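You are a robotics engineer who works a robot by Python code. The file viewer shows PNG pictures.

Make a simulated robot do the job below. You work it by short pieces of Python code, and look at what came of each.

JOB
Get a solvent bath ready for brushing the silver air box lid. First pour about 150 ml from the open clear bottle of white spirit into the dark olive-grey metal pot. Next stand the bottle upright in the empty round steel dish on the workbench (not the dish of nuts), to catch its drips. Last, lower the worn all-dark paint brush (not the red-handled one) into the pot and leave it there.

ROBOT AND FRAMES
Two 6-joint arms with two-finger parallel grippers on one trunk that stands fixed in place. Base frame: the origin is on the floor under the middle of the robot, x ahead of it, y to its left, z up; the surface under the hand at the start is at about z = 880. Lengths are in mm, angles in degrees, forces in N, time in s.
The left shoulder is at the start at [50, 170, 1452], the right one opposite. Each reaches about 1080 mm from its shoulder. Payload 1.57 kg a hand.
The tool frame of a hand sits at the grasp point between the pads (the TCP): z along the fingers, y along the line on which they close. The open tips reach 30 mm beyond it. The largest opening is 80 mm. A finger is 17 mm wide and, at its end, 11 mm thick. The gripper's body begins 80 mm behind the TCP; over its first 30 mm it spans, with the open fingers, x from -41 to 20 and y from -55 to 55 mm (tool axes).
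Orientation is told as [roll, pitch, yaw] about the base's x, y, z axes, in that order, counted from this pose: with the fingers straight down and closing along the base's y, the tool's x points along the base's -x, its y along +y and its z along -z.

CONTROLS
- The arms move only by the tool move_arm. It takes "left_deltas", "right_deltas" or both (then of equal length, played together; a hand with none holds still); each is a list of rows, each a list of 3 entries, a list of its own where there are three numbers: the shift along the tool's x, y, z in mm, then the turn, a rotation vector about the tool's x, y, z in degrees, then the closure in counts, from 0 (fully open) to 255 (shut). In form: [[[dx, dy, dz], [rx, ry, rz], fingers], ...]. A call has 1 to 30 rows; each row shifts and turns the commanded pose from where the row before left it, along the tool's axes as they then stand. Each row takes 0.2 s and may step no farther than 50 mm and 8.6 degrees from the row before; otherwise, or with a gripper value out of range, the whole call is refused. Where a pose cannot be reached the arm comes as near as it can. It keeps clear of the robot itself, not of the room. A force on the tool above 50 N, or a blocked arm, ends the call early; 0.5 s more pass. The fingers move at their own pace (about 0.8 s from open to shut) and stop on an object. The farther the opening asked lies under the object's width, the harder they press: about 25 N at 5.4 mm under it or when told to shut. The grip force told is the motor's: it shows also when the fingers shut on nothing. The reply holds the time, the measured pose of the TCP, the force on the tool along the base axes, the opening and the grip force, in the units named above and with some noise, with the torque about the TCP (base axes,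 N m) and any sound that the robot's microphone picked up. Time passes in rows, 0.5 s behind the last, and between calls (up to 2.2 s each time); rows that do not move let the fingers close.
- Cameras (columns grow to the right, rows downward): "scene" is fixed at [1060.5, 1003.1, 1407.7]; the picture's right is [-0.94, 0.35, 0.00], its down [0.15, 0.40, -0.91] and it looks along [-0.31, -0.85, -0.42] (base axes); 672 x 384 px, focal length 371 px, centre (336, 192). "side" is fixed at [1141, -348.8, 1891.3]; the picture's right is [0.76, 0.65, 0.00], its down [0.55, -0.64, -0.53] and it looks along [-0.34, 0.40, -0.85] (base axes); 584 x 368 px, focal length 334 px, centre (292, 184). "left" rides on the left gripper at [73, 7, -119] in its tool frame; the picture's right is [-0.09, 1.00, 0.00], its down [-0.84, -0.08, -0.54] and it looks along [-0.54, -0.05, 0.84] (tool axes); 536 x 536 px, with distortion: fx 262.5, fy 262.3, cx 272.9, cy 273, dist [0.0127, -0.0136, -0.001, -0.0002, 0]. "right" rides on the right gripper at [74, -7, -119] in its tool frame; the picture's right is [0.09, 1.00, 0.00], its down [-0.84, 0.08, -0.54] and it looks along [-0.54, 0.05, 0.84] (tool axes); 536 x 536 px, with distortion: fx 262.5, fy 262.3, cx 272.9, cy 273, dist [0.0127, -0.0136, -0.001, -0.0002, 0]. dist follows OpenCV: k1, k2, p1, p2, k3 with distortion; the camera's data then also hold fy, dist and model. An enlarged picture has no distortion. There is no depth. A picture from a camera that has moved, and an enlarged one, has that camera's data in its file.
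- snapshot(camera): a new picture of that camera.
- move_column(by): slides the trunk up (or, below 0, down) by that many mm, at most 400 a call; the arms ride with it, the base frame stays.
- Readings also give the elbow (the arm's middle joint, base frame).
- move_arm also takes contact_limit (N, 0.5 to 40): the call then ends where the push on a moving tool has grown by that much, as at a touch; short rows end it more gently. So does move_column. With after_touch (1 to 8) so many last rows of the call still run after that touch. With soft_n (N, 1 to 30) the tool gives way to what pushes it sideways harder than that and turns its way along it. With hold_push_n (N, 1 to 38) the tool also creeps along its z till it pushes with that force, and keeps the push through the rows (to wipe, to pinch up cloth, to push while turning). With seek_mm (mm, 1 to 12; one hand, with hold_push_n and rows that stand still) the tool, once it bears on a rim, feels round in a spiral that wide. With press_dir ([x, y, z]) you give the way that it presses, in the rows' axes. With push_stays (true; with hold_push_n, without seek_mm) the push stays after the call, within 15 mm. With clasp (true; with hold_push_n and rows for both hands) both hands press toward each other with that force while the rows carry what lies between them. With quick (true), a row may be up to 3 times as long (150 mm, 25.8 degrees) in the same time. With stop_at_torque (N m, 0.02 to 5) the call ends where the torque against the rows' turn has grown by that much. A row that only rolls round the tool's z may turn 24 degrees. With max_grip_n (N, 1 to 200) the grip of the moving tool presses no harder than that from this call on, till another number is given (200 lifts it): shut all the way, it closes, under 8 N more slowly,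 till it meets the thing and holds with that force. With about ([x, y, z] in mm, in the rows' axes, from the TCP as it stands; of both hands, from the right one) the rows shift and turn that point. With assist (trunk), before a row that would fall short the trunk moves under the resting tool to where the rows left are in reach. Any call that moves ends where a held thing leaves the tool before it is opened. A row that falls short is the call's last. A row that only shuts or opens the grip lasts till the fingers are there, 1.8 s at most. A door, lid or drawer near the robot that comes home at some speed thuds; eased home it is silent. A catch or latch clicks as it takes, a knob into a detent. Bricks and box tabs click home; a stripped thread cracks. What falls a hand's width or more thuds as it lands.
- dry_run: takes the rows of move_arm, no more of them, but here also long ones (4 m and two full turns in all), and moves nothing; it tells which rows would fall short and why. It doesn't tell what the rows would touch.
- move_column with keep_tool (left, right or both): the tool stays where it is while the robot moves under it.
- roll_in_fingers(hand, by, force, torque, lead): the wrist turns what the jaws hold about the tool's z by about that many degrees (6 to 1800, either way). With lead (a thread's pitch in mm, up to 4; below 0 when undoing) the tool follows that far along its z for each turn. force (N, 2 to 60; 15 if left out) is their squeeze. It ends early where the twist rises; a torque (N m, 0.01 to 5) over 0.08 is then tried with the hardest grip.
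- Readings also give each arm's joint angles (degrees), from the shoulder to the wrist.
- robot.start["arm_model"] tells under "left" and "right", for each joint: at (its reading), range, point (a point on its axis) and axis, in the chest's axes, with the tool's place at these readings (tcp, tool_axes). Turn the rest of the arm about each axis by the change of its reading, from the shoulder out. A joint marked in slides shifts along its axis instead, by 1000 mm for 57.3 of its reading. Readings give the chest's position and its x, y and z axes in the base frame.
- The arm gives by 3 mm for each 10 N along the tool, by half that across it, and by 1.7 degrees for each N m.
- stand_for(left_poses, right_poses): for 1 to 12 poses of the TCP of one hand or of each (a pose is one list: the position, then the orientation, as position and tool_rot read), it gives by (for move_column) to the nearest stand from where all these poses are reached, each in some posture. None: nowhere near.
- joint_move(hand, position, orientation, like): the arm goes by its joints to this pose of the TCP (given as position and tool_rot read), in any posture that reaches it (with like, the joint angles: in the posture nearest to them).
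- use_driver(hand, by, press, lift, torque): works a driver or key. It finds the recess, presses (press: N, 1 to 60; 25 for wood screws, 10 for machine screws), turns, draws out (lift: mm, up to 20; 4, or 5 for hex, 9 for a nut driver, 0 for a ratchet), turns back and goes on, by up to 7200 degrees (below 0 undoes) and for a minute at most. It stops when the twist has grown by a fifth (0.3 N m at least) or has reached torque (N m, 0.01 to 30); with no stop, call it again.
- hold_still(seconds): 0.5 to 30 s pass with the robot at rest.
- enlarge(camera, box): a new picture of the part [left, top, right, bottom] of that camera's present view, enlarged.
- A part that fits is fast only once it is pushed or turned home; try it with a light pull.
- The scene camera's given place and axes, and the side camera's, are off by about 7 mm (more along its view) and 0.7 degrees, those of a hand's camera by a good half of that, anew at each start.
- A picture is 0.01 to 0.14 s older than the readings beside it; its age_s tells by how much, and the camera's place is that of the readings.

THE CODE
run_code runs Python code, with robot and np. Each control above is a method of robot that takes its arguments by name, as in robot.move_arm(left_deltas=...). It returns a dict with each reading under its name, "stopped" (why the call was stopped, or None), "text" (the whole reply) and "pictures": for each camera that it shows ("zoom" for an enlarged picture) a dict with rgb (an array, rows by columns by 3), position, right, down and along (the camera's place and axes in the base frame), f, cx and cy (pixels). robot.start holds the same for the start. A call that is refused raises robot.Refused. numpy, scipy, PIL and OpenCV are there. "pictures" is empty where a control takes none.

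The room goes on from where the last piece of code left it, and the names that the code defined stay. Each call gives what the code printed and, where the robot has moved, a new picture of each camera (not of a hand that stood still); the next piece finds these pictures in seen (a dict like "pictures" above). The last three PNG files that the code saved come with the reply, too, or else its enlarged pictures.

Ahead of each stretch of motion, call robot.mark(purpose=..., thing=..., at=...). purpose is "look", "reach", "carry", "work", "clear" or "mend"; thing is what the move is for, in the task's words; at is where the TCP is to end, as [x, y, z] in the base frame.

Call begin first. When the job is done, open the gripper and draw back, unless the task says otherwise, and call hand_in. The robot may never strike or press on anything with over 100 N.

Request:
begin()

```text
The code runs in /workdir/runs/start0.
time: 0.0
left_position: [632.4, 471.3, 1230.4]
left_tool_rot: [0.0, 0.1, 0.0]
left_force: [-0.5, -0.5, -0.5]
left_wrist_torque: [0.0, 0.0, 0.04]
left_finger_gap: 80.0
left_grasp_force: 0.1
left_joint angles: [27.4, 0.0, 7.1, 7.4, 0.0, -90.0, -27.4]
left_elbow: [540.5, 423.7, 1451.6]
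right_position: [789.4, -145.3, 1230.6]
right_tool_rot: [0.0, 0.0, 0.0]
right_force: [-0.1, -0.3, -0.2]
right_wrist_torque: [-0.01, 0.01, 0.0]
right_finger_gap: 80.0
right_grasp_force: 0.0
right_joint angles: [-1.9, 0.0, 8.8, 10.5, 0.0, -90.0, 1.9]
right_elbow: [686.0, -146.3, 1452.8]
trunk travel left (down, up): [-957.0, 13.0]
chest position: [2.6, 0.9, 1452.3]
chest axes: [[1.0, 0.0, -0.0015], [0.0, 1.0, -0.0005], [0.0015, 0.0005, 1.0]]
at 0 s; pictures: scene, right, left, side
```

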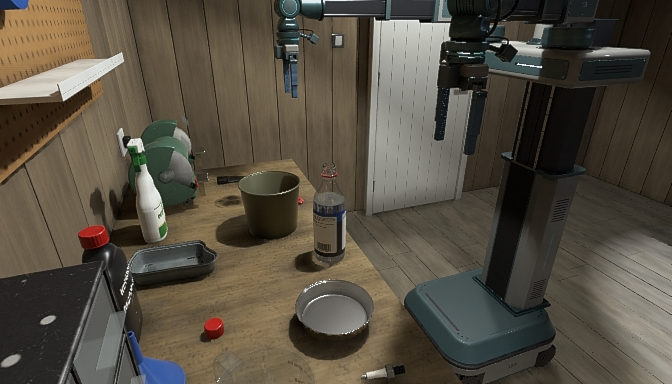

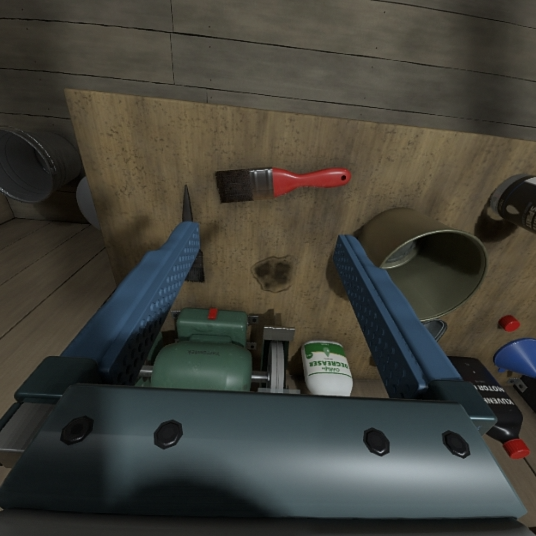

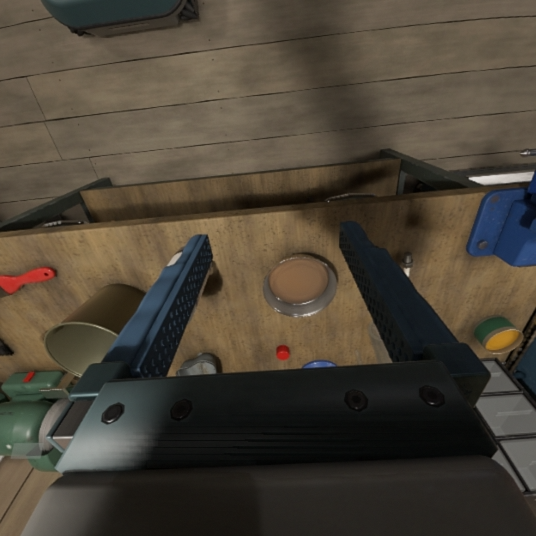

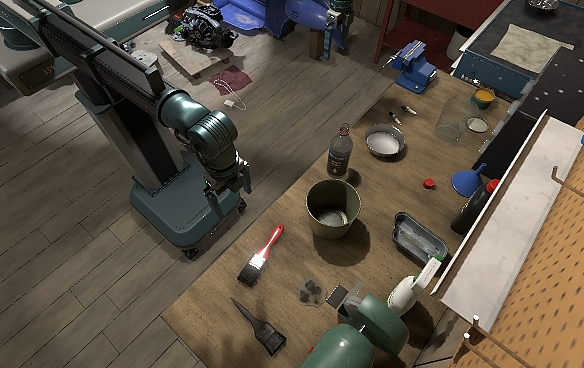

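```python
import numpy as np, json
from PIL import Image
print(robot.start.keys())
print(robot.start["arm_model"])
for k,v in robot.start['pictures'].items():
    print(k,{a:(b if a!='rgb' else b.shape) for a,b in v.items()})
z1=robot.enlarge(camera="scene",box=[230,150,400,350])
z2=robot.enlarge(camera="side",box=[290,110,420,250])
z3=robot.enlarge(camera="side",box=[210,210,340,368])
print({a:(b if a!='rgb' else b.shape) for a,b in z1['pictures']['zoom'].items()})
```

```text
dict_keys(['stopped', 'text', 'time', 'left_position', 'left_tool_rot', 'left_force', 'left_wrist_torque', 'left_finger_gap', 'left_grasp_force', 'left_joint angles', 'left_elbow', 'right_position', 'right_tool_rot', 'right_force', 'right_wrist_torque', 'right_finger_gap', 'right_grasp_force', 'right_joint angles', 'right_elbow', 'trunk travel left (down, up)', 'chest position', 'chest axes', 'pictures', 'arm_model'])
{'left': {'at': [27.37, 0.01, 7.11, 7.36, 0.01, -89.98, -27.38], 'range': [[-107.0, 107.0], [0.0, 0.0], [0.0, 14.0], [0.0, 14.0], [-164.0, 164.0], [-115.0, 115.0], [-172.0, 172.0]], 'point': [[47.9, 169.3, -109.1], [47.8, 169.3, 0.9], [406.6, 355.1, 1.5], [538.5, 423.4, 1.8], [538.5, 423.4, 1.8], [627.3, 469.3, 1.9], [627.4, 469.4, -63.1]], 'axis': [[-0.0015, -0.0005, 1.0], [0.0, 0.0, 0.0], [0.888, 0.4598, 0.0016], [0.888, 0.4598, 0.0016], [-0.888, -0.4598, -0.0016], [0.4598, -0.888, 0.0005], [-0.002, -0.0005, 1.0]], 'slides': [False, False, True, True, False, False, False], 'tcp': [627.7, 469.4, -218.1], 'tool_axes': [[-1.0, 0.0, -0.002], [0.0, 1.0, 0.0005], [0.002, 0.0005, -1.0]]}, 'right': {'at': [-1.9, 0.01, 8.83, 10.55, -0.01, -89.97, 1.9], 'range': [[-107.0, 107.0], [0.0, 0.0], [0.0, 14.0], [0.0, 14.0], [-164.0, 164.0], [-115.0, 115.0], [-172.0, 172.0]], 'point': [[47.9, -170.7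, -109.3], [47.8, -170.7, 0.7], [481.6, -156.3, 1.4], [685.6, -149.6, 1.7], [685.6, -149.6, 1.7], [785.5, -146.2, 1.9], [785.6, -146.2, -63.1]], 'axis': [[0.0015, 0.0005, -1.0], [0.0, 0.0, 0.0], [0.9995, 0.0332, 0.0016], [0.9995, 0.0332, 0.0016], [0.9995, 0.0332, 0.0016], [0.0332, -0.9994, -0.0003], [0.0021, 0.0004, -1.0]], 'slides': [False, False, True, True, False, False, False], 'tcp': [786.0, -146.1, -218.1], 'tool_axes': [[-1.0, 0.0, -0.0021], [0.0, 1.0, 0.0004], [0.0021, 0.0004, -1.0]]}}
scene {'position': array([1060.5, 1003.1, 1407.7]), 'right': array([-0.9377,  0.3475,  0.    ]), 'down': array([ 0.1472,  0.3973, -0.9058]), 'along': array([-0.3148, -0.8493, -0.4237]), 'f': 370.6, 'cx': 336.0, 'cy': 192.0, 'age_s': 0.115, 'rgb': (384, 672, 3)}
right {'position': array([ 716. , -151.5, 1349.8]), 'right': array([-0.0918,  0.9958,  0.    ]), 'down': array([0.8378, 0.0773, 0.5405]), 'along': array([ 0.5382,  0.0497, -0.8414]), 'f': 262.5, 'cx': 272.9, 'cy': 273.0, 'fy': 262.3, 'dist': array([ 0.0127, -0.0136, -0.001 , -0.0002,  0.    ]), 'model': 'radial', 'age_s': 0.035, 'rgb': (536, 536, 3)}
left {'position': array([ 557.6,  477.8, 1349.9]), 'right': array([ 0.091 ,  0.9958, -0.0018]), 'down': array([ 0.8384, -0.0757,  0.5397]), 'along': array([ 0.5374, -0.0506, -0.8418]), 'f': 262.5, 'cx': 272.9, 'cy': 273.0, 'fy': 262.3, 'dist': array([ 0.0127, -0.0136, -0.001 , -0.0002,  0.    ]), 'model': 'radial', 'age_s': 0.024, 'rgb': (536, 536, 3)}
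side {'position': array([1141. , -348.8, 1891.3]), 'right': array([0.758 , 0.6522, 0.    ]), 'down': array([ 0.5548, -0.6449, -0.5257]), 'along': array([-0.3428,  0.3985, -0.8507]), 'f': 334.3, 'cx': 292.0, 'cy': 184.0, 'age_s': 0.103, 'rgb': (368, 584, 3)}
{'position': array([1060.5, 1003.1, 1407.7]), 'right': array([-0.9377,  0.3475,  0.    ]), 'down': array([ 0.1472,  0.3973, -0.9058]), 'along': array([-0.3148, -0.8493, -0.4237]), 'f': 711.5, 'cx': 376.3, 'cy': 80.6, 'age_s': 0.115, 'rgb': (384, 672, 3)}
at 0 s; pictures: 002_zoom.png, 003_zoom.png, 004_zoom.png
```

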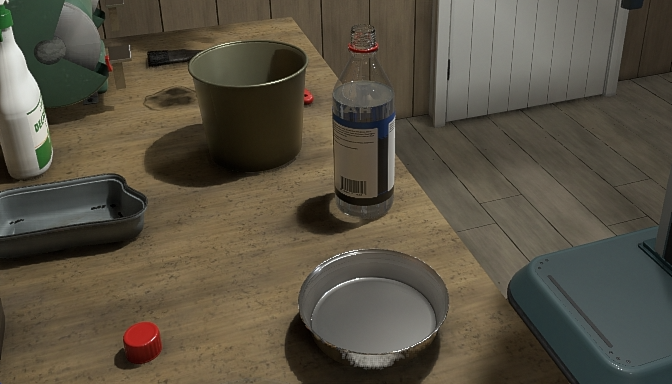

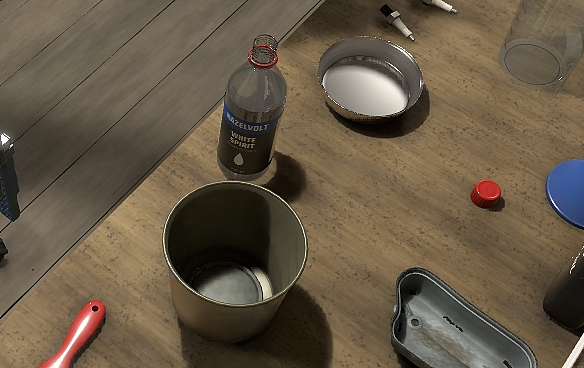

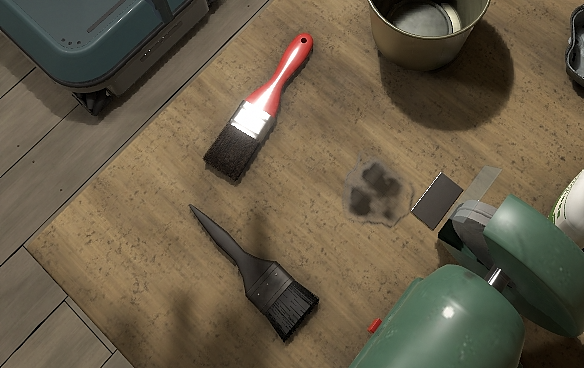

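```python
import cv2
from scipy.spatial.transform import Rotation as Rot
from scipy.optimize import least_squares
np.set_printoptions(precision=2,suppress=True,linewidth=160)
def ray(p,u,v):
    if 'dist' in p and p.get('dist') is not None:
        K=np.array([[p['f'],0,p['cx']],[0,p.get('fy',p['f']),p['cy']],[0,0,1]])
        x,y=cv2.undistortPoints(np.array([[[u,v]]],float),K,np.array(p['dist']))[0,0]
    else:
        x,y=(u-p['cx'])/p['f'],(v-p['cy'])/p['f']
    d=p['right']*x+p['down']*y+p['along']
    return np.array(p['position'],float),d/np.linalg.norm(d)
def onz(p,u,v,z):
    o,d=ray(p,u,v); return o+d*(z-o[2])/d[2]
def proj(p,X):
    X=np.atleast_2d(X)-p['position']
    c=np.stack([X@p['right'],X@p['down'],X@p['along']],1)
    if 'dist' in p and p.get('dist') is not None:
        K=np.array([[p['f'],0,p['cx']],[0,p.get('fy',p['f']),p['cy']],[0,0,1]])
        return cv2.projectPoints(c,np.zeros(3),np.zeros(3),K,np.array(p['dist']))[0][:,0]
    return np.stack([p['cx']+p['f']*c[:,0]/c[:,2],p['cy']+p['f']*c[:,1]/c[:,2]],1)
def tri(*obs):
    A=np.zeros((3,3));b=np.zeros(3);rs=[]
    for p,u,v in obs:
        o,d=ray(p,u,v);M=np.eye(3)-np.outer(d,d);A+=M;b+=M@o;rs.append((o,M))
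    X=np.linalg.solve(A,b)
    return X,[float(np.linalg.norm(M@(X-o))) for o,M in rs]
def zoom(cam,box): return robot.enlarge(camera=cam,box=box)['pictures']['zoom']
def save(p,name,s=1.5,gam=0.7,over=None):
    im=(255*(p['rgb']/255.)**gam).astype(np.uint8)
    im=cv2.resize(im,None,fx=s,fy=s,interpolation=cv2.INTER_CUBIC)
    if over is not None:
        for pts in over:
            for q in proj(p,pts):
                if np.all(np.abs(q)<5000): cv2.circle(im,(int(round(q[0]*s)),int(round(q[1]*s))),1,(0,255,255),-1)
    Image.fromarray(im).save(name)
P0=robot.start['pictures']
zb=zoom("scene",[290,155,370,270]); save(zb,'a.png',2)
zp=zoom("scene",[230,160,320,245]); save(zp,'b.png',2)
zd=zoom("scene",[285,272,385,345]); save(zd,'c.png',2)
for z in (zb,zp,zd): print(z['f'],z['cx'],z['cy'])
```

```text
1237.4 356.0 123.5
1674.1 611.6 144.6
1949.3 341.3 -420.8
at 0 s; pictures: a.png, b.png, c.png
```

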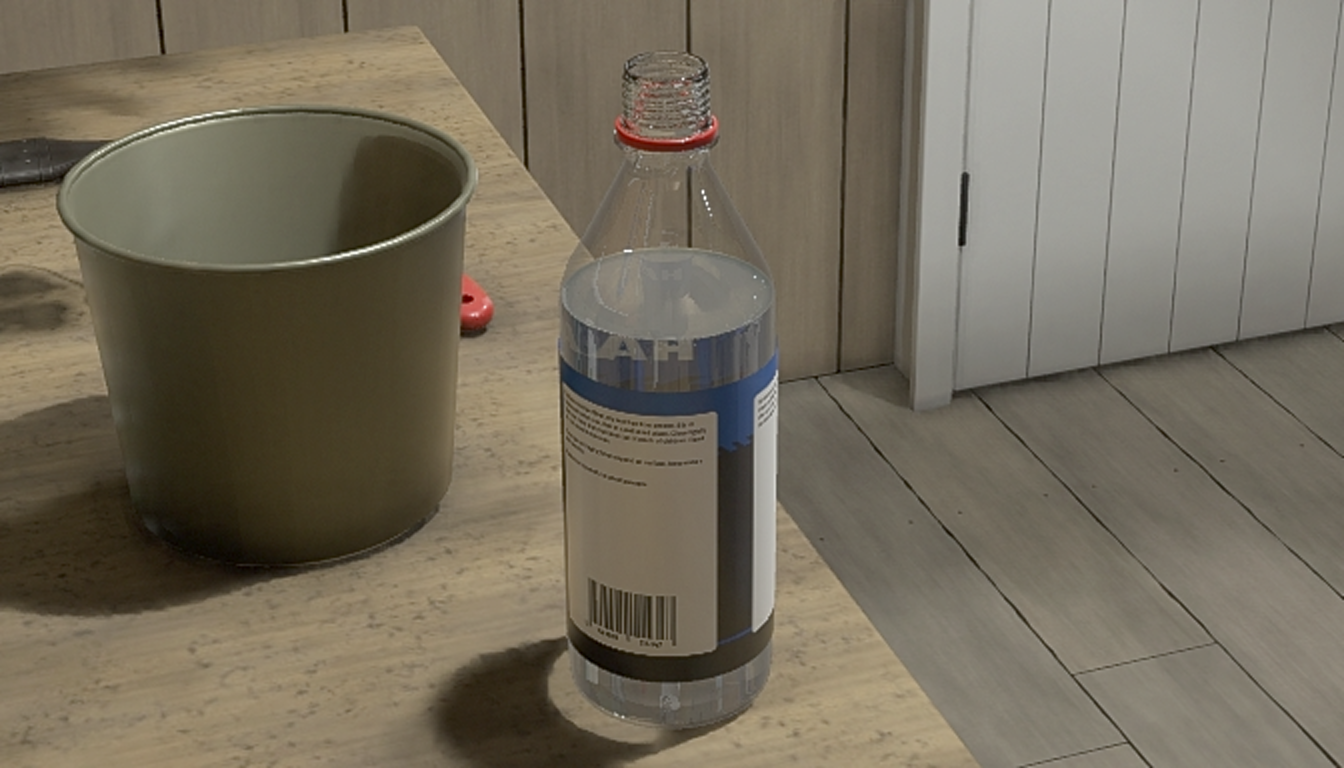

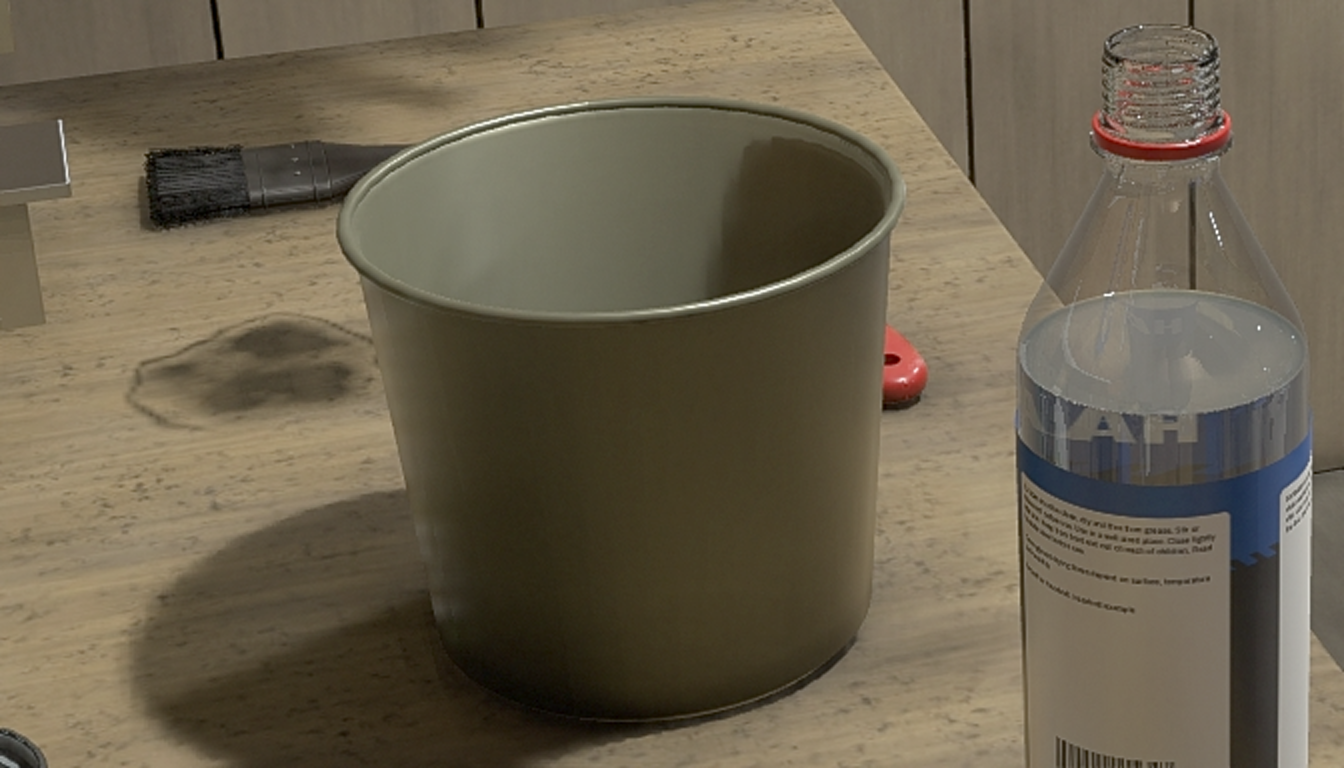

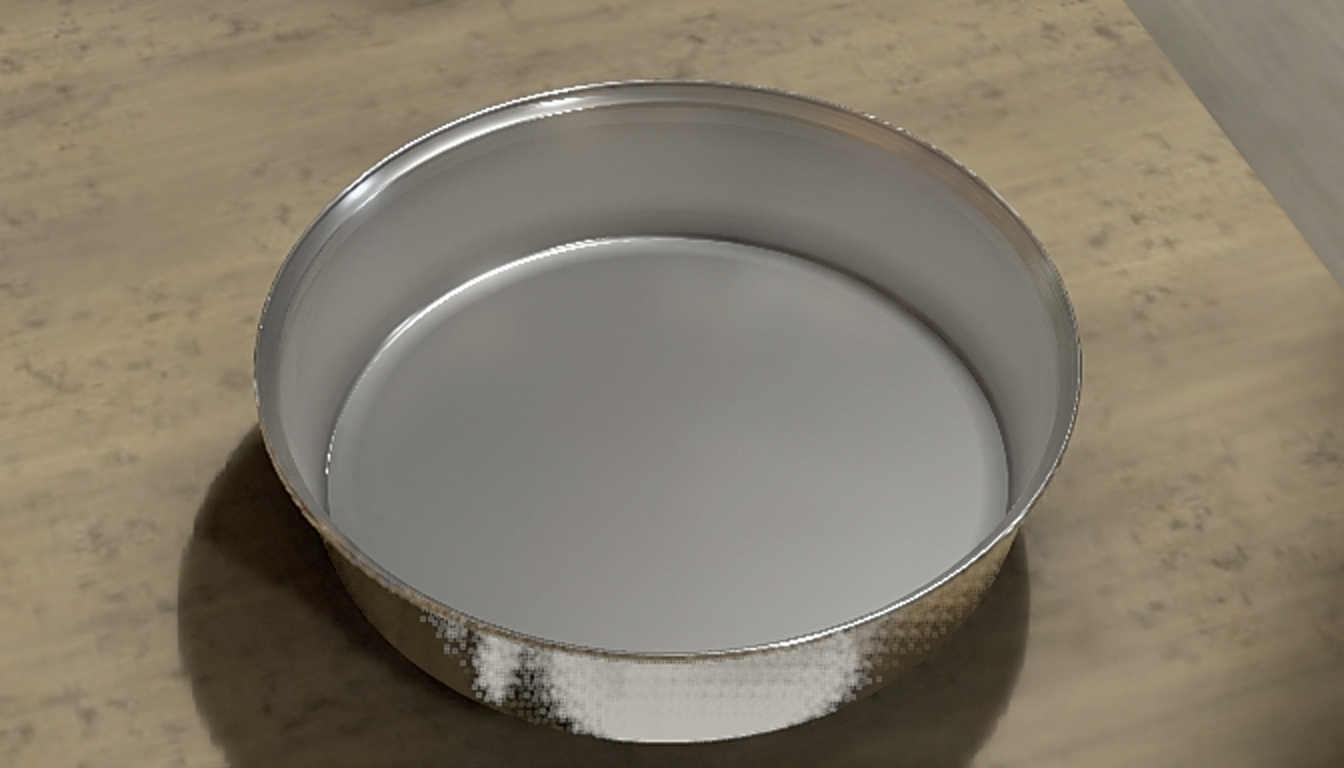

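```python
sb=zoom("side",[315,118,410,186]); save(sb,'a.png',2)
sp=zoom("side",[295,172,375,244]); save(sp,'b.png',2)
sr=zoom("side",[220,285,300,365]); save(sr,'c.png',2)
for z in (sb,sp,sr): print(z['f'],z['cx'],z['cy'])
```

```text
1809.4 -89.5 357.2
1708.9 72.2 61.3
1538.0 439.2 -464.6
at 0 s; pictures: a.png, b.png, c.png
```

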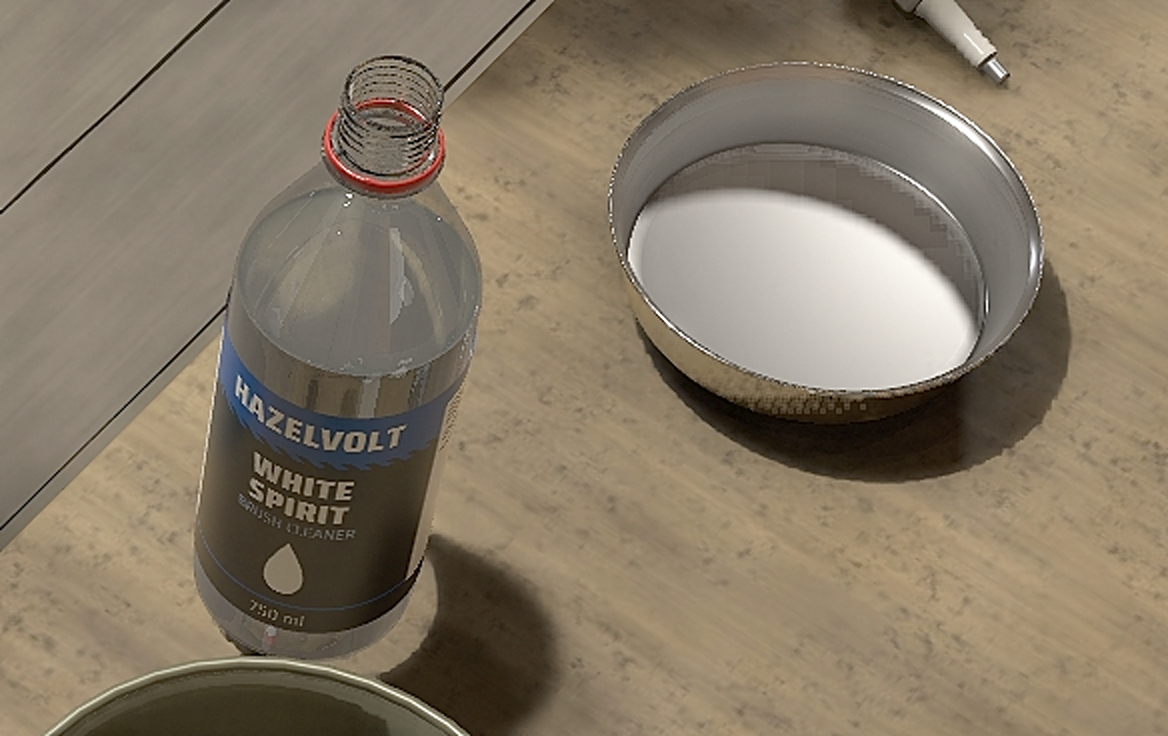

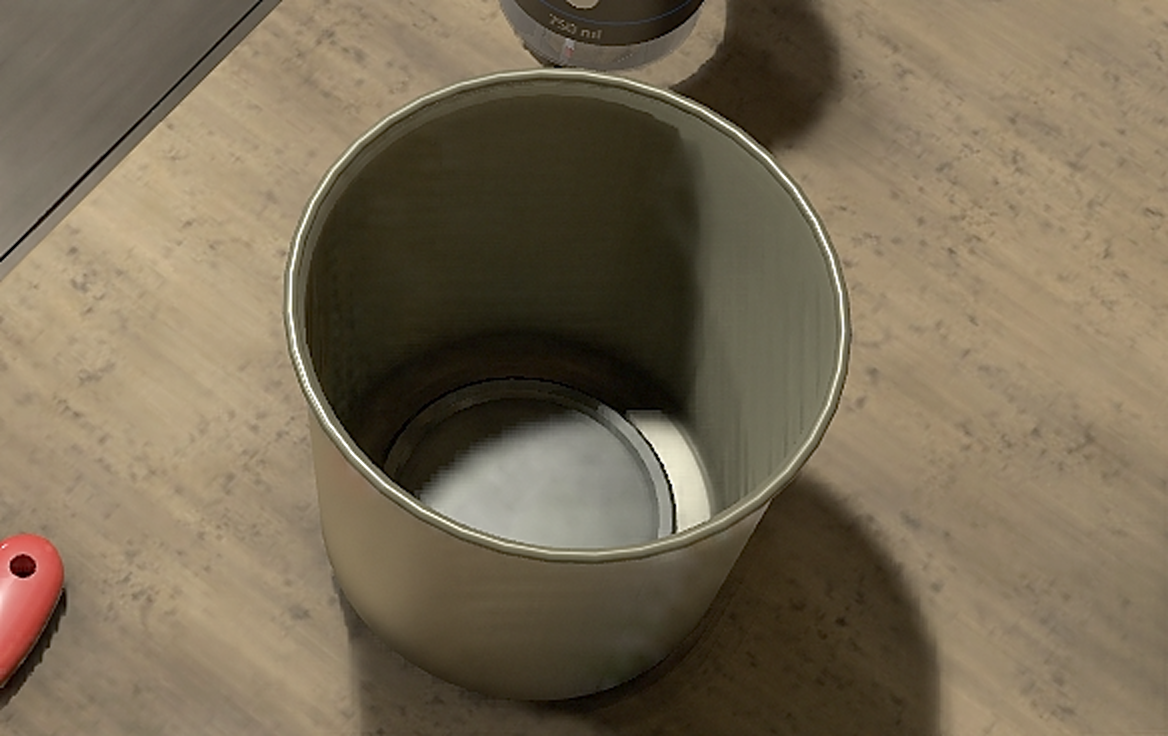

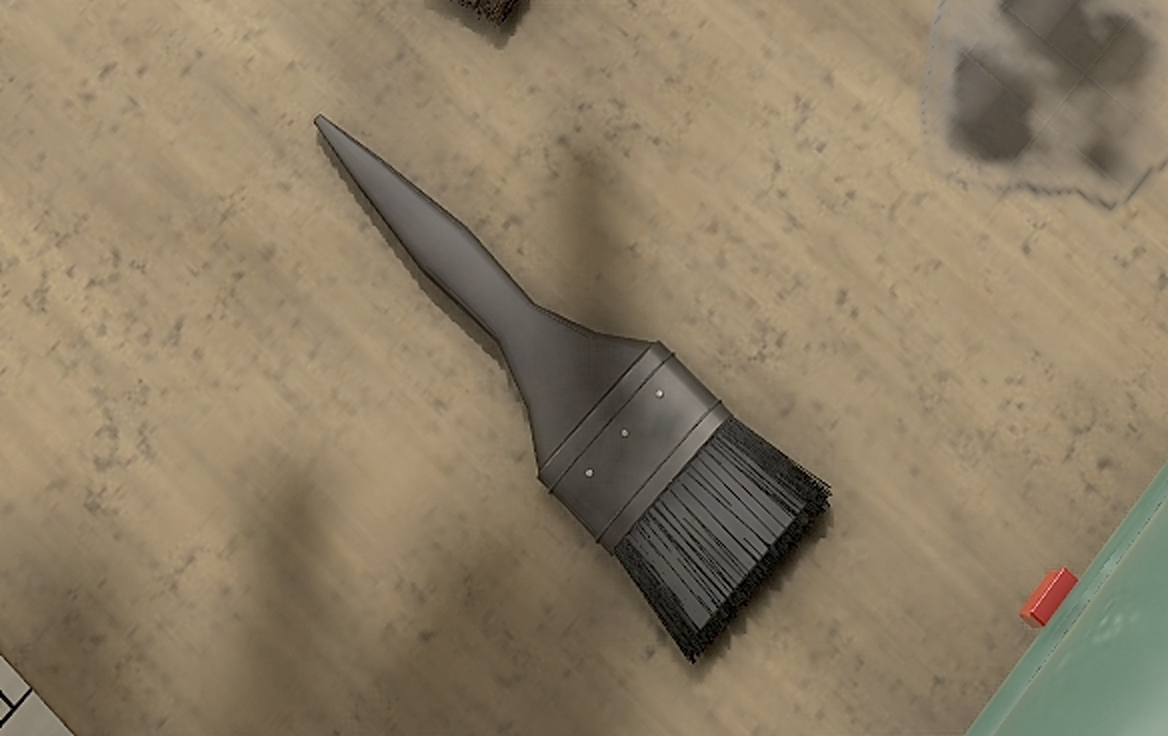

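```python
r1=zoom("right",[140,150,370,380]); save(r1,'a.png',2)
r2=zoom("right",[336,140,536,340]); save(r2,'b.png',2)
l1=zoom("left",[230,210,430,410]); save(l1,'c.png',2)
for z in (r1,r2,l1): print(z['f'],z['cx'],z['cy'],z['along'],z['rgb'].shape)
```

```text
612.5 309.5 286.1 [ 0.54  0.05 -0.84] (536, 536, 3)
697.5 -167.1 355.4 [ 0.54  0.05 -0.84] (536, 536, 3)
703.2 115.2 168.5 [ 0.54 -0.05 -0.84] (536, 536, 3)
at 0 s; pictures: a.png, b.png, c.png
```

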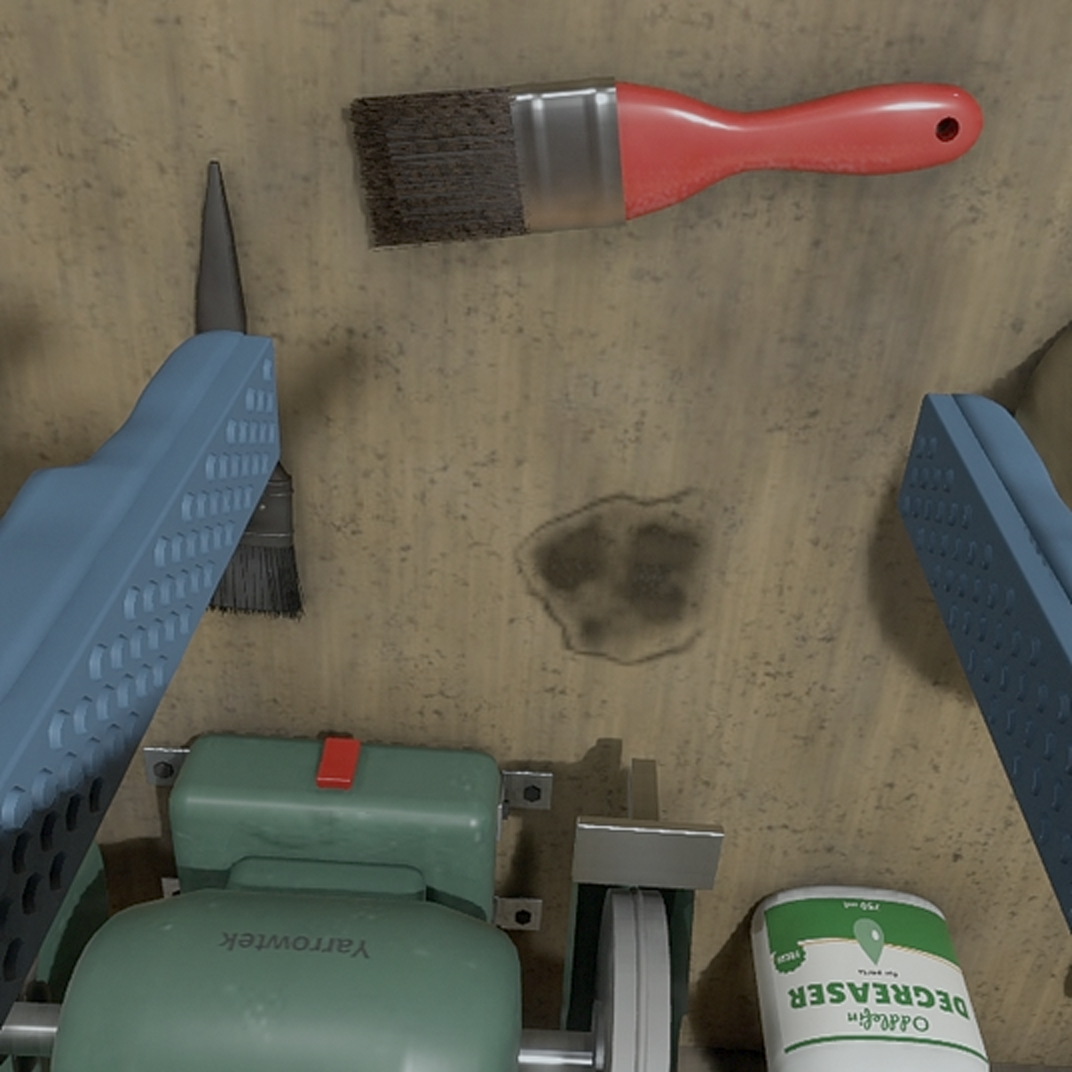

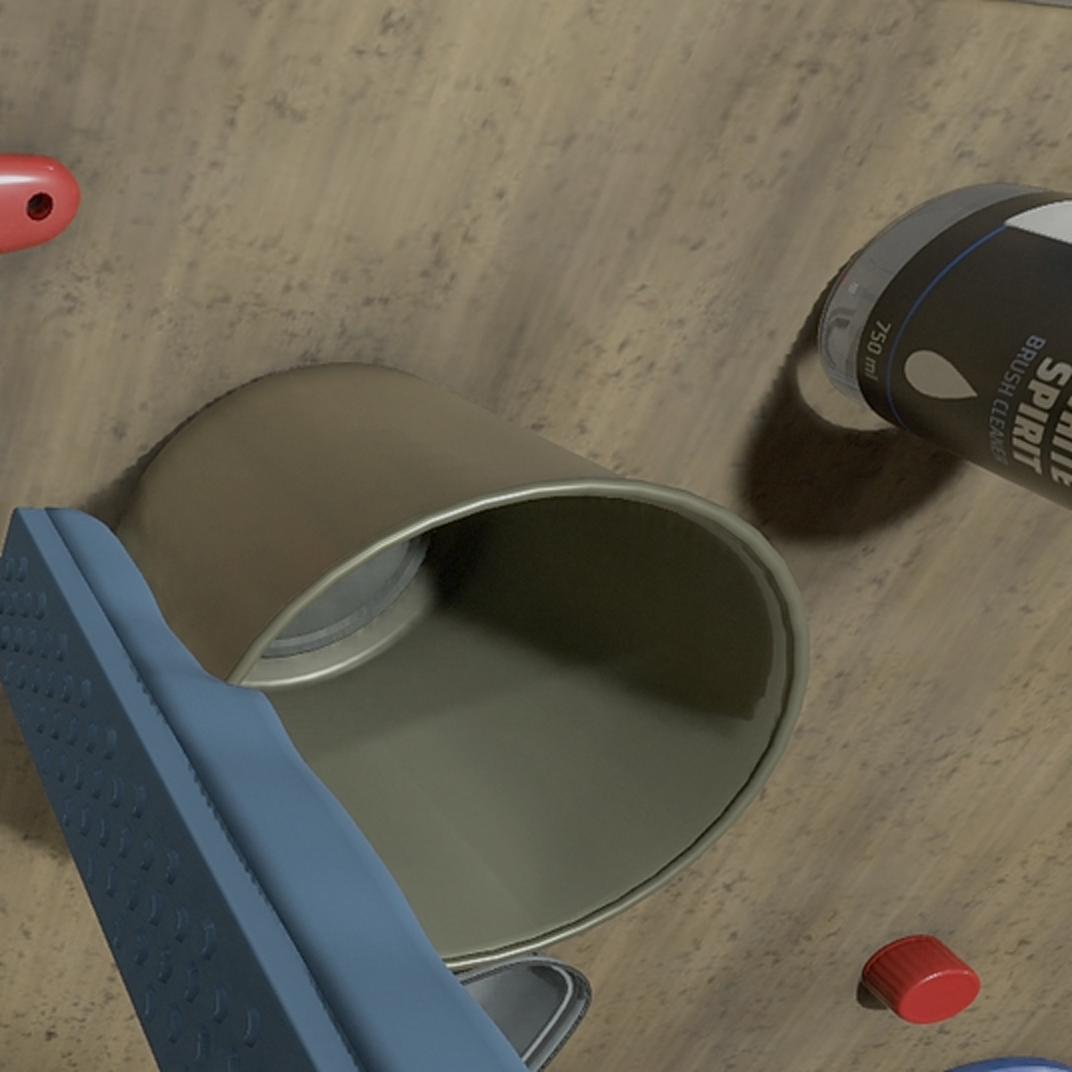

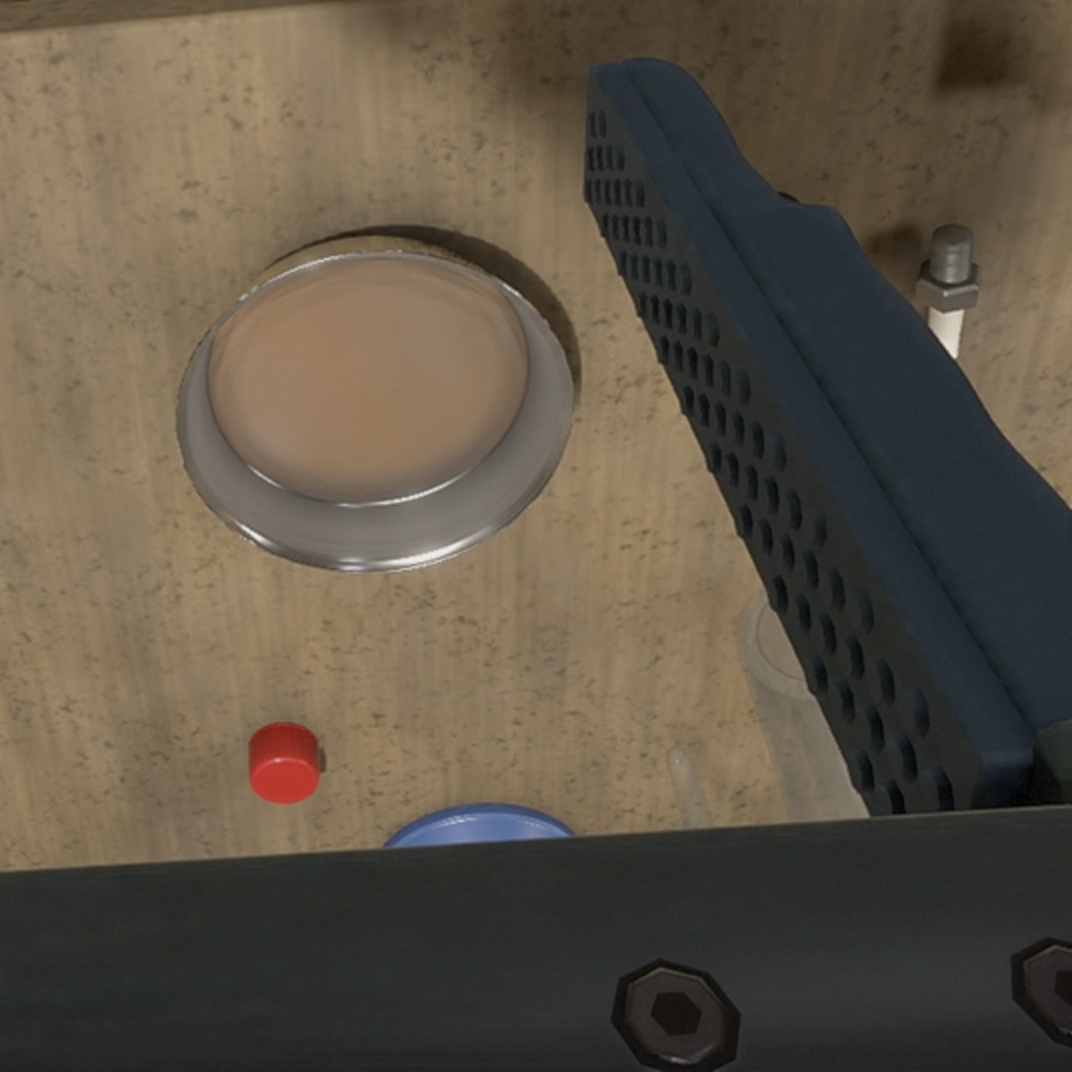

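```python
a1=zoom("scene",[170,300,282,364]); save(a1,'a.png',1.5)
a2=zoom("side",[400,80,510,215]); save(a2,'b.png',2)
l2=zoom("left",[0,215,200,415]); save(l2,'c.png',2)
```

```text
at 0 s; pictures: a.png, b.png, c.png
```

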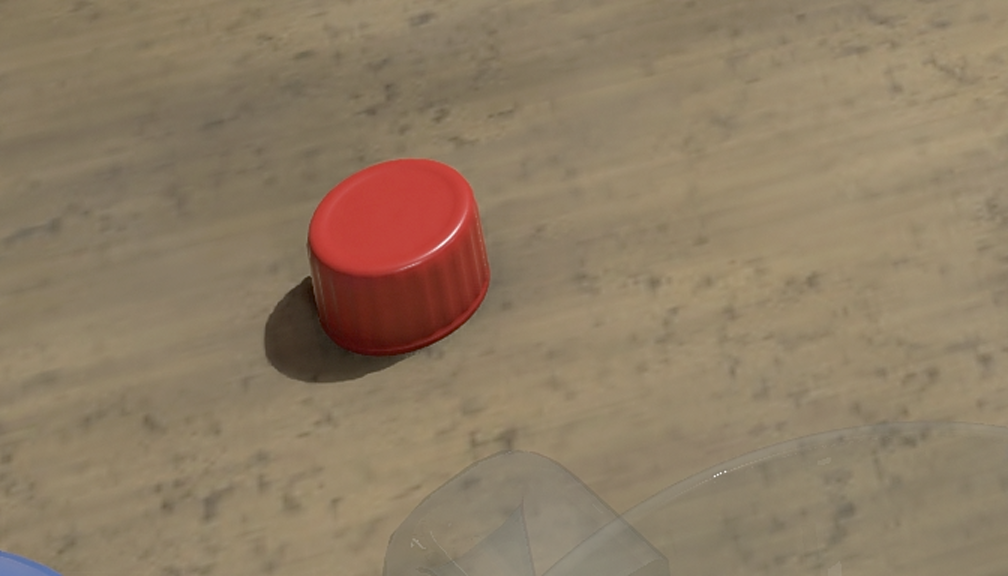

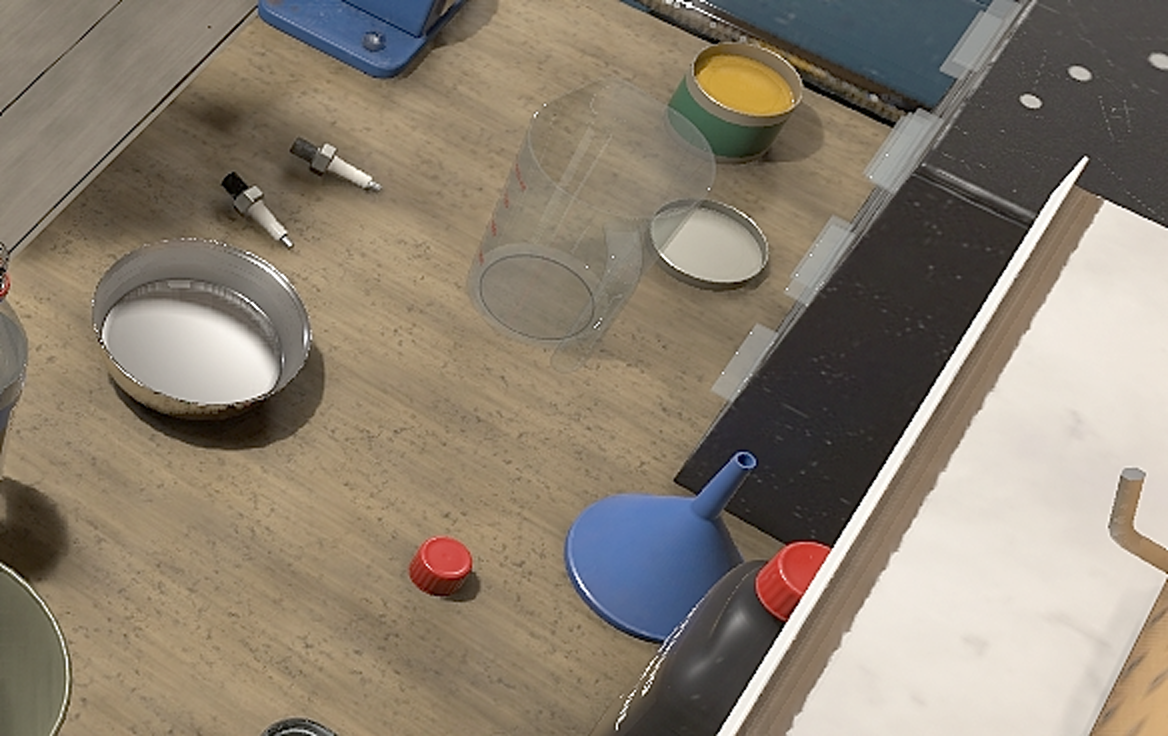

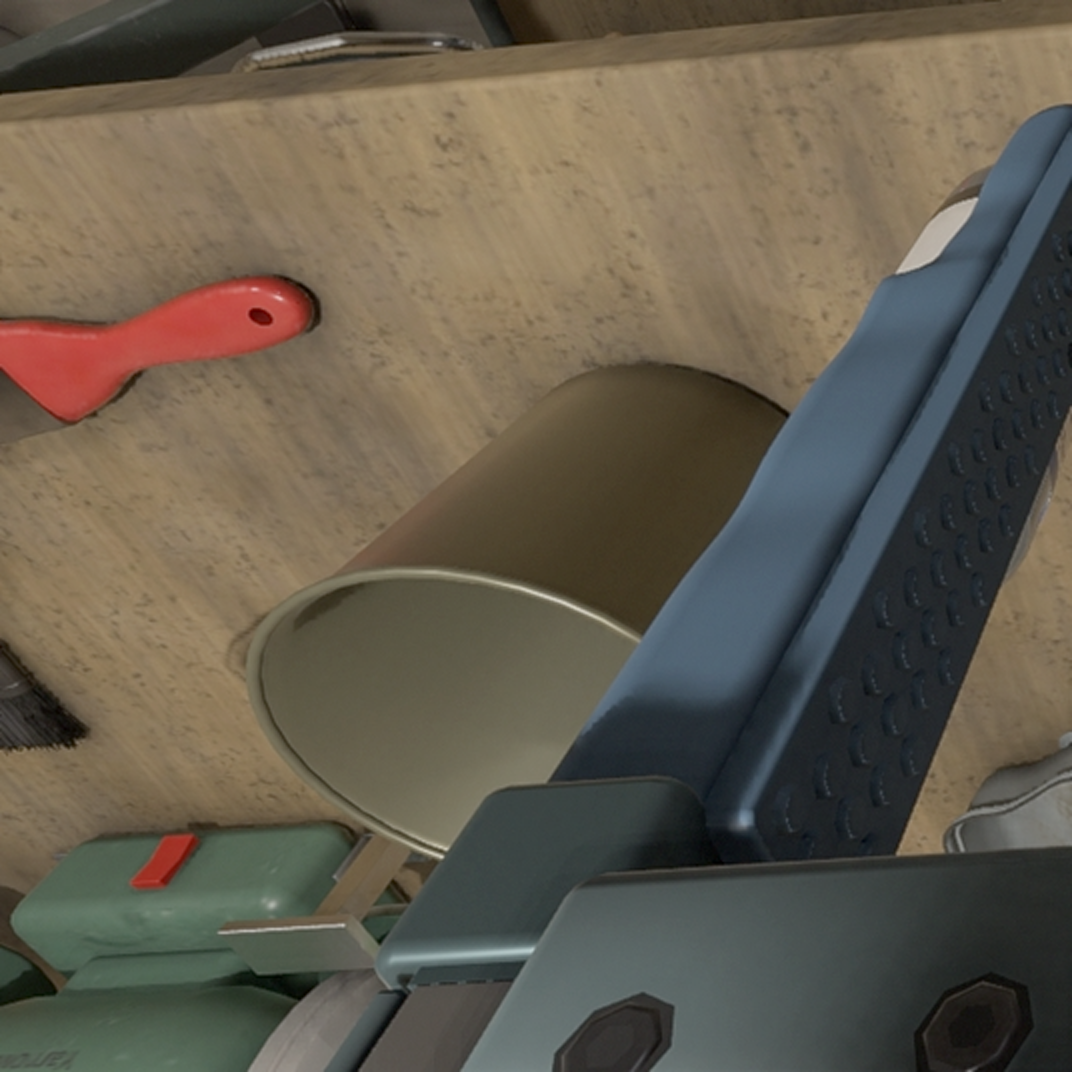

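```python
g1=zoom("scene",[400,0,540,165]); save(g1,'a.png',2.5)
g2=zoom("scene",[250,0,340,105]); save(g2,'b.png',2.5)
g3=zoom("side",[180,130,280,230]); save(g3,'c.png',2.5)
```

```text
at 0 s; pictures: a.png, b.png, c.png
```

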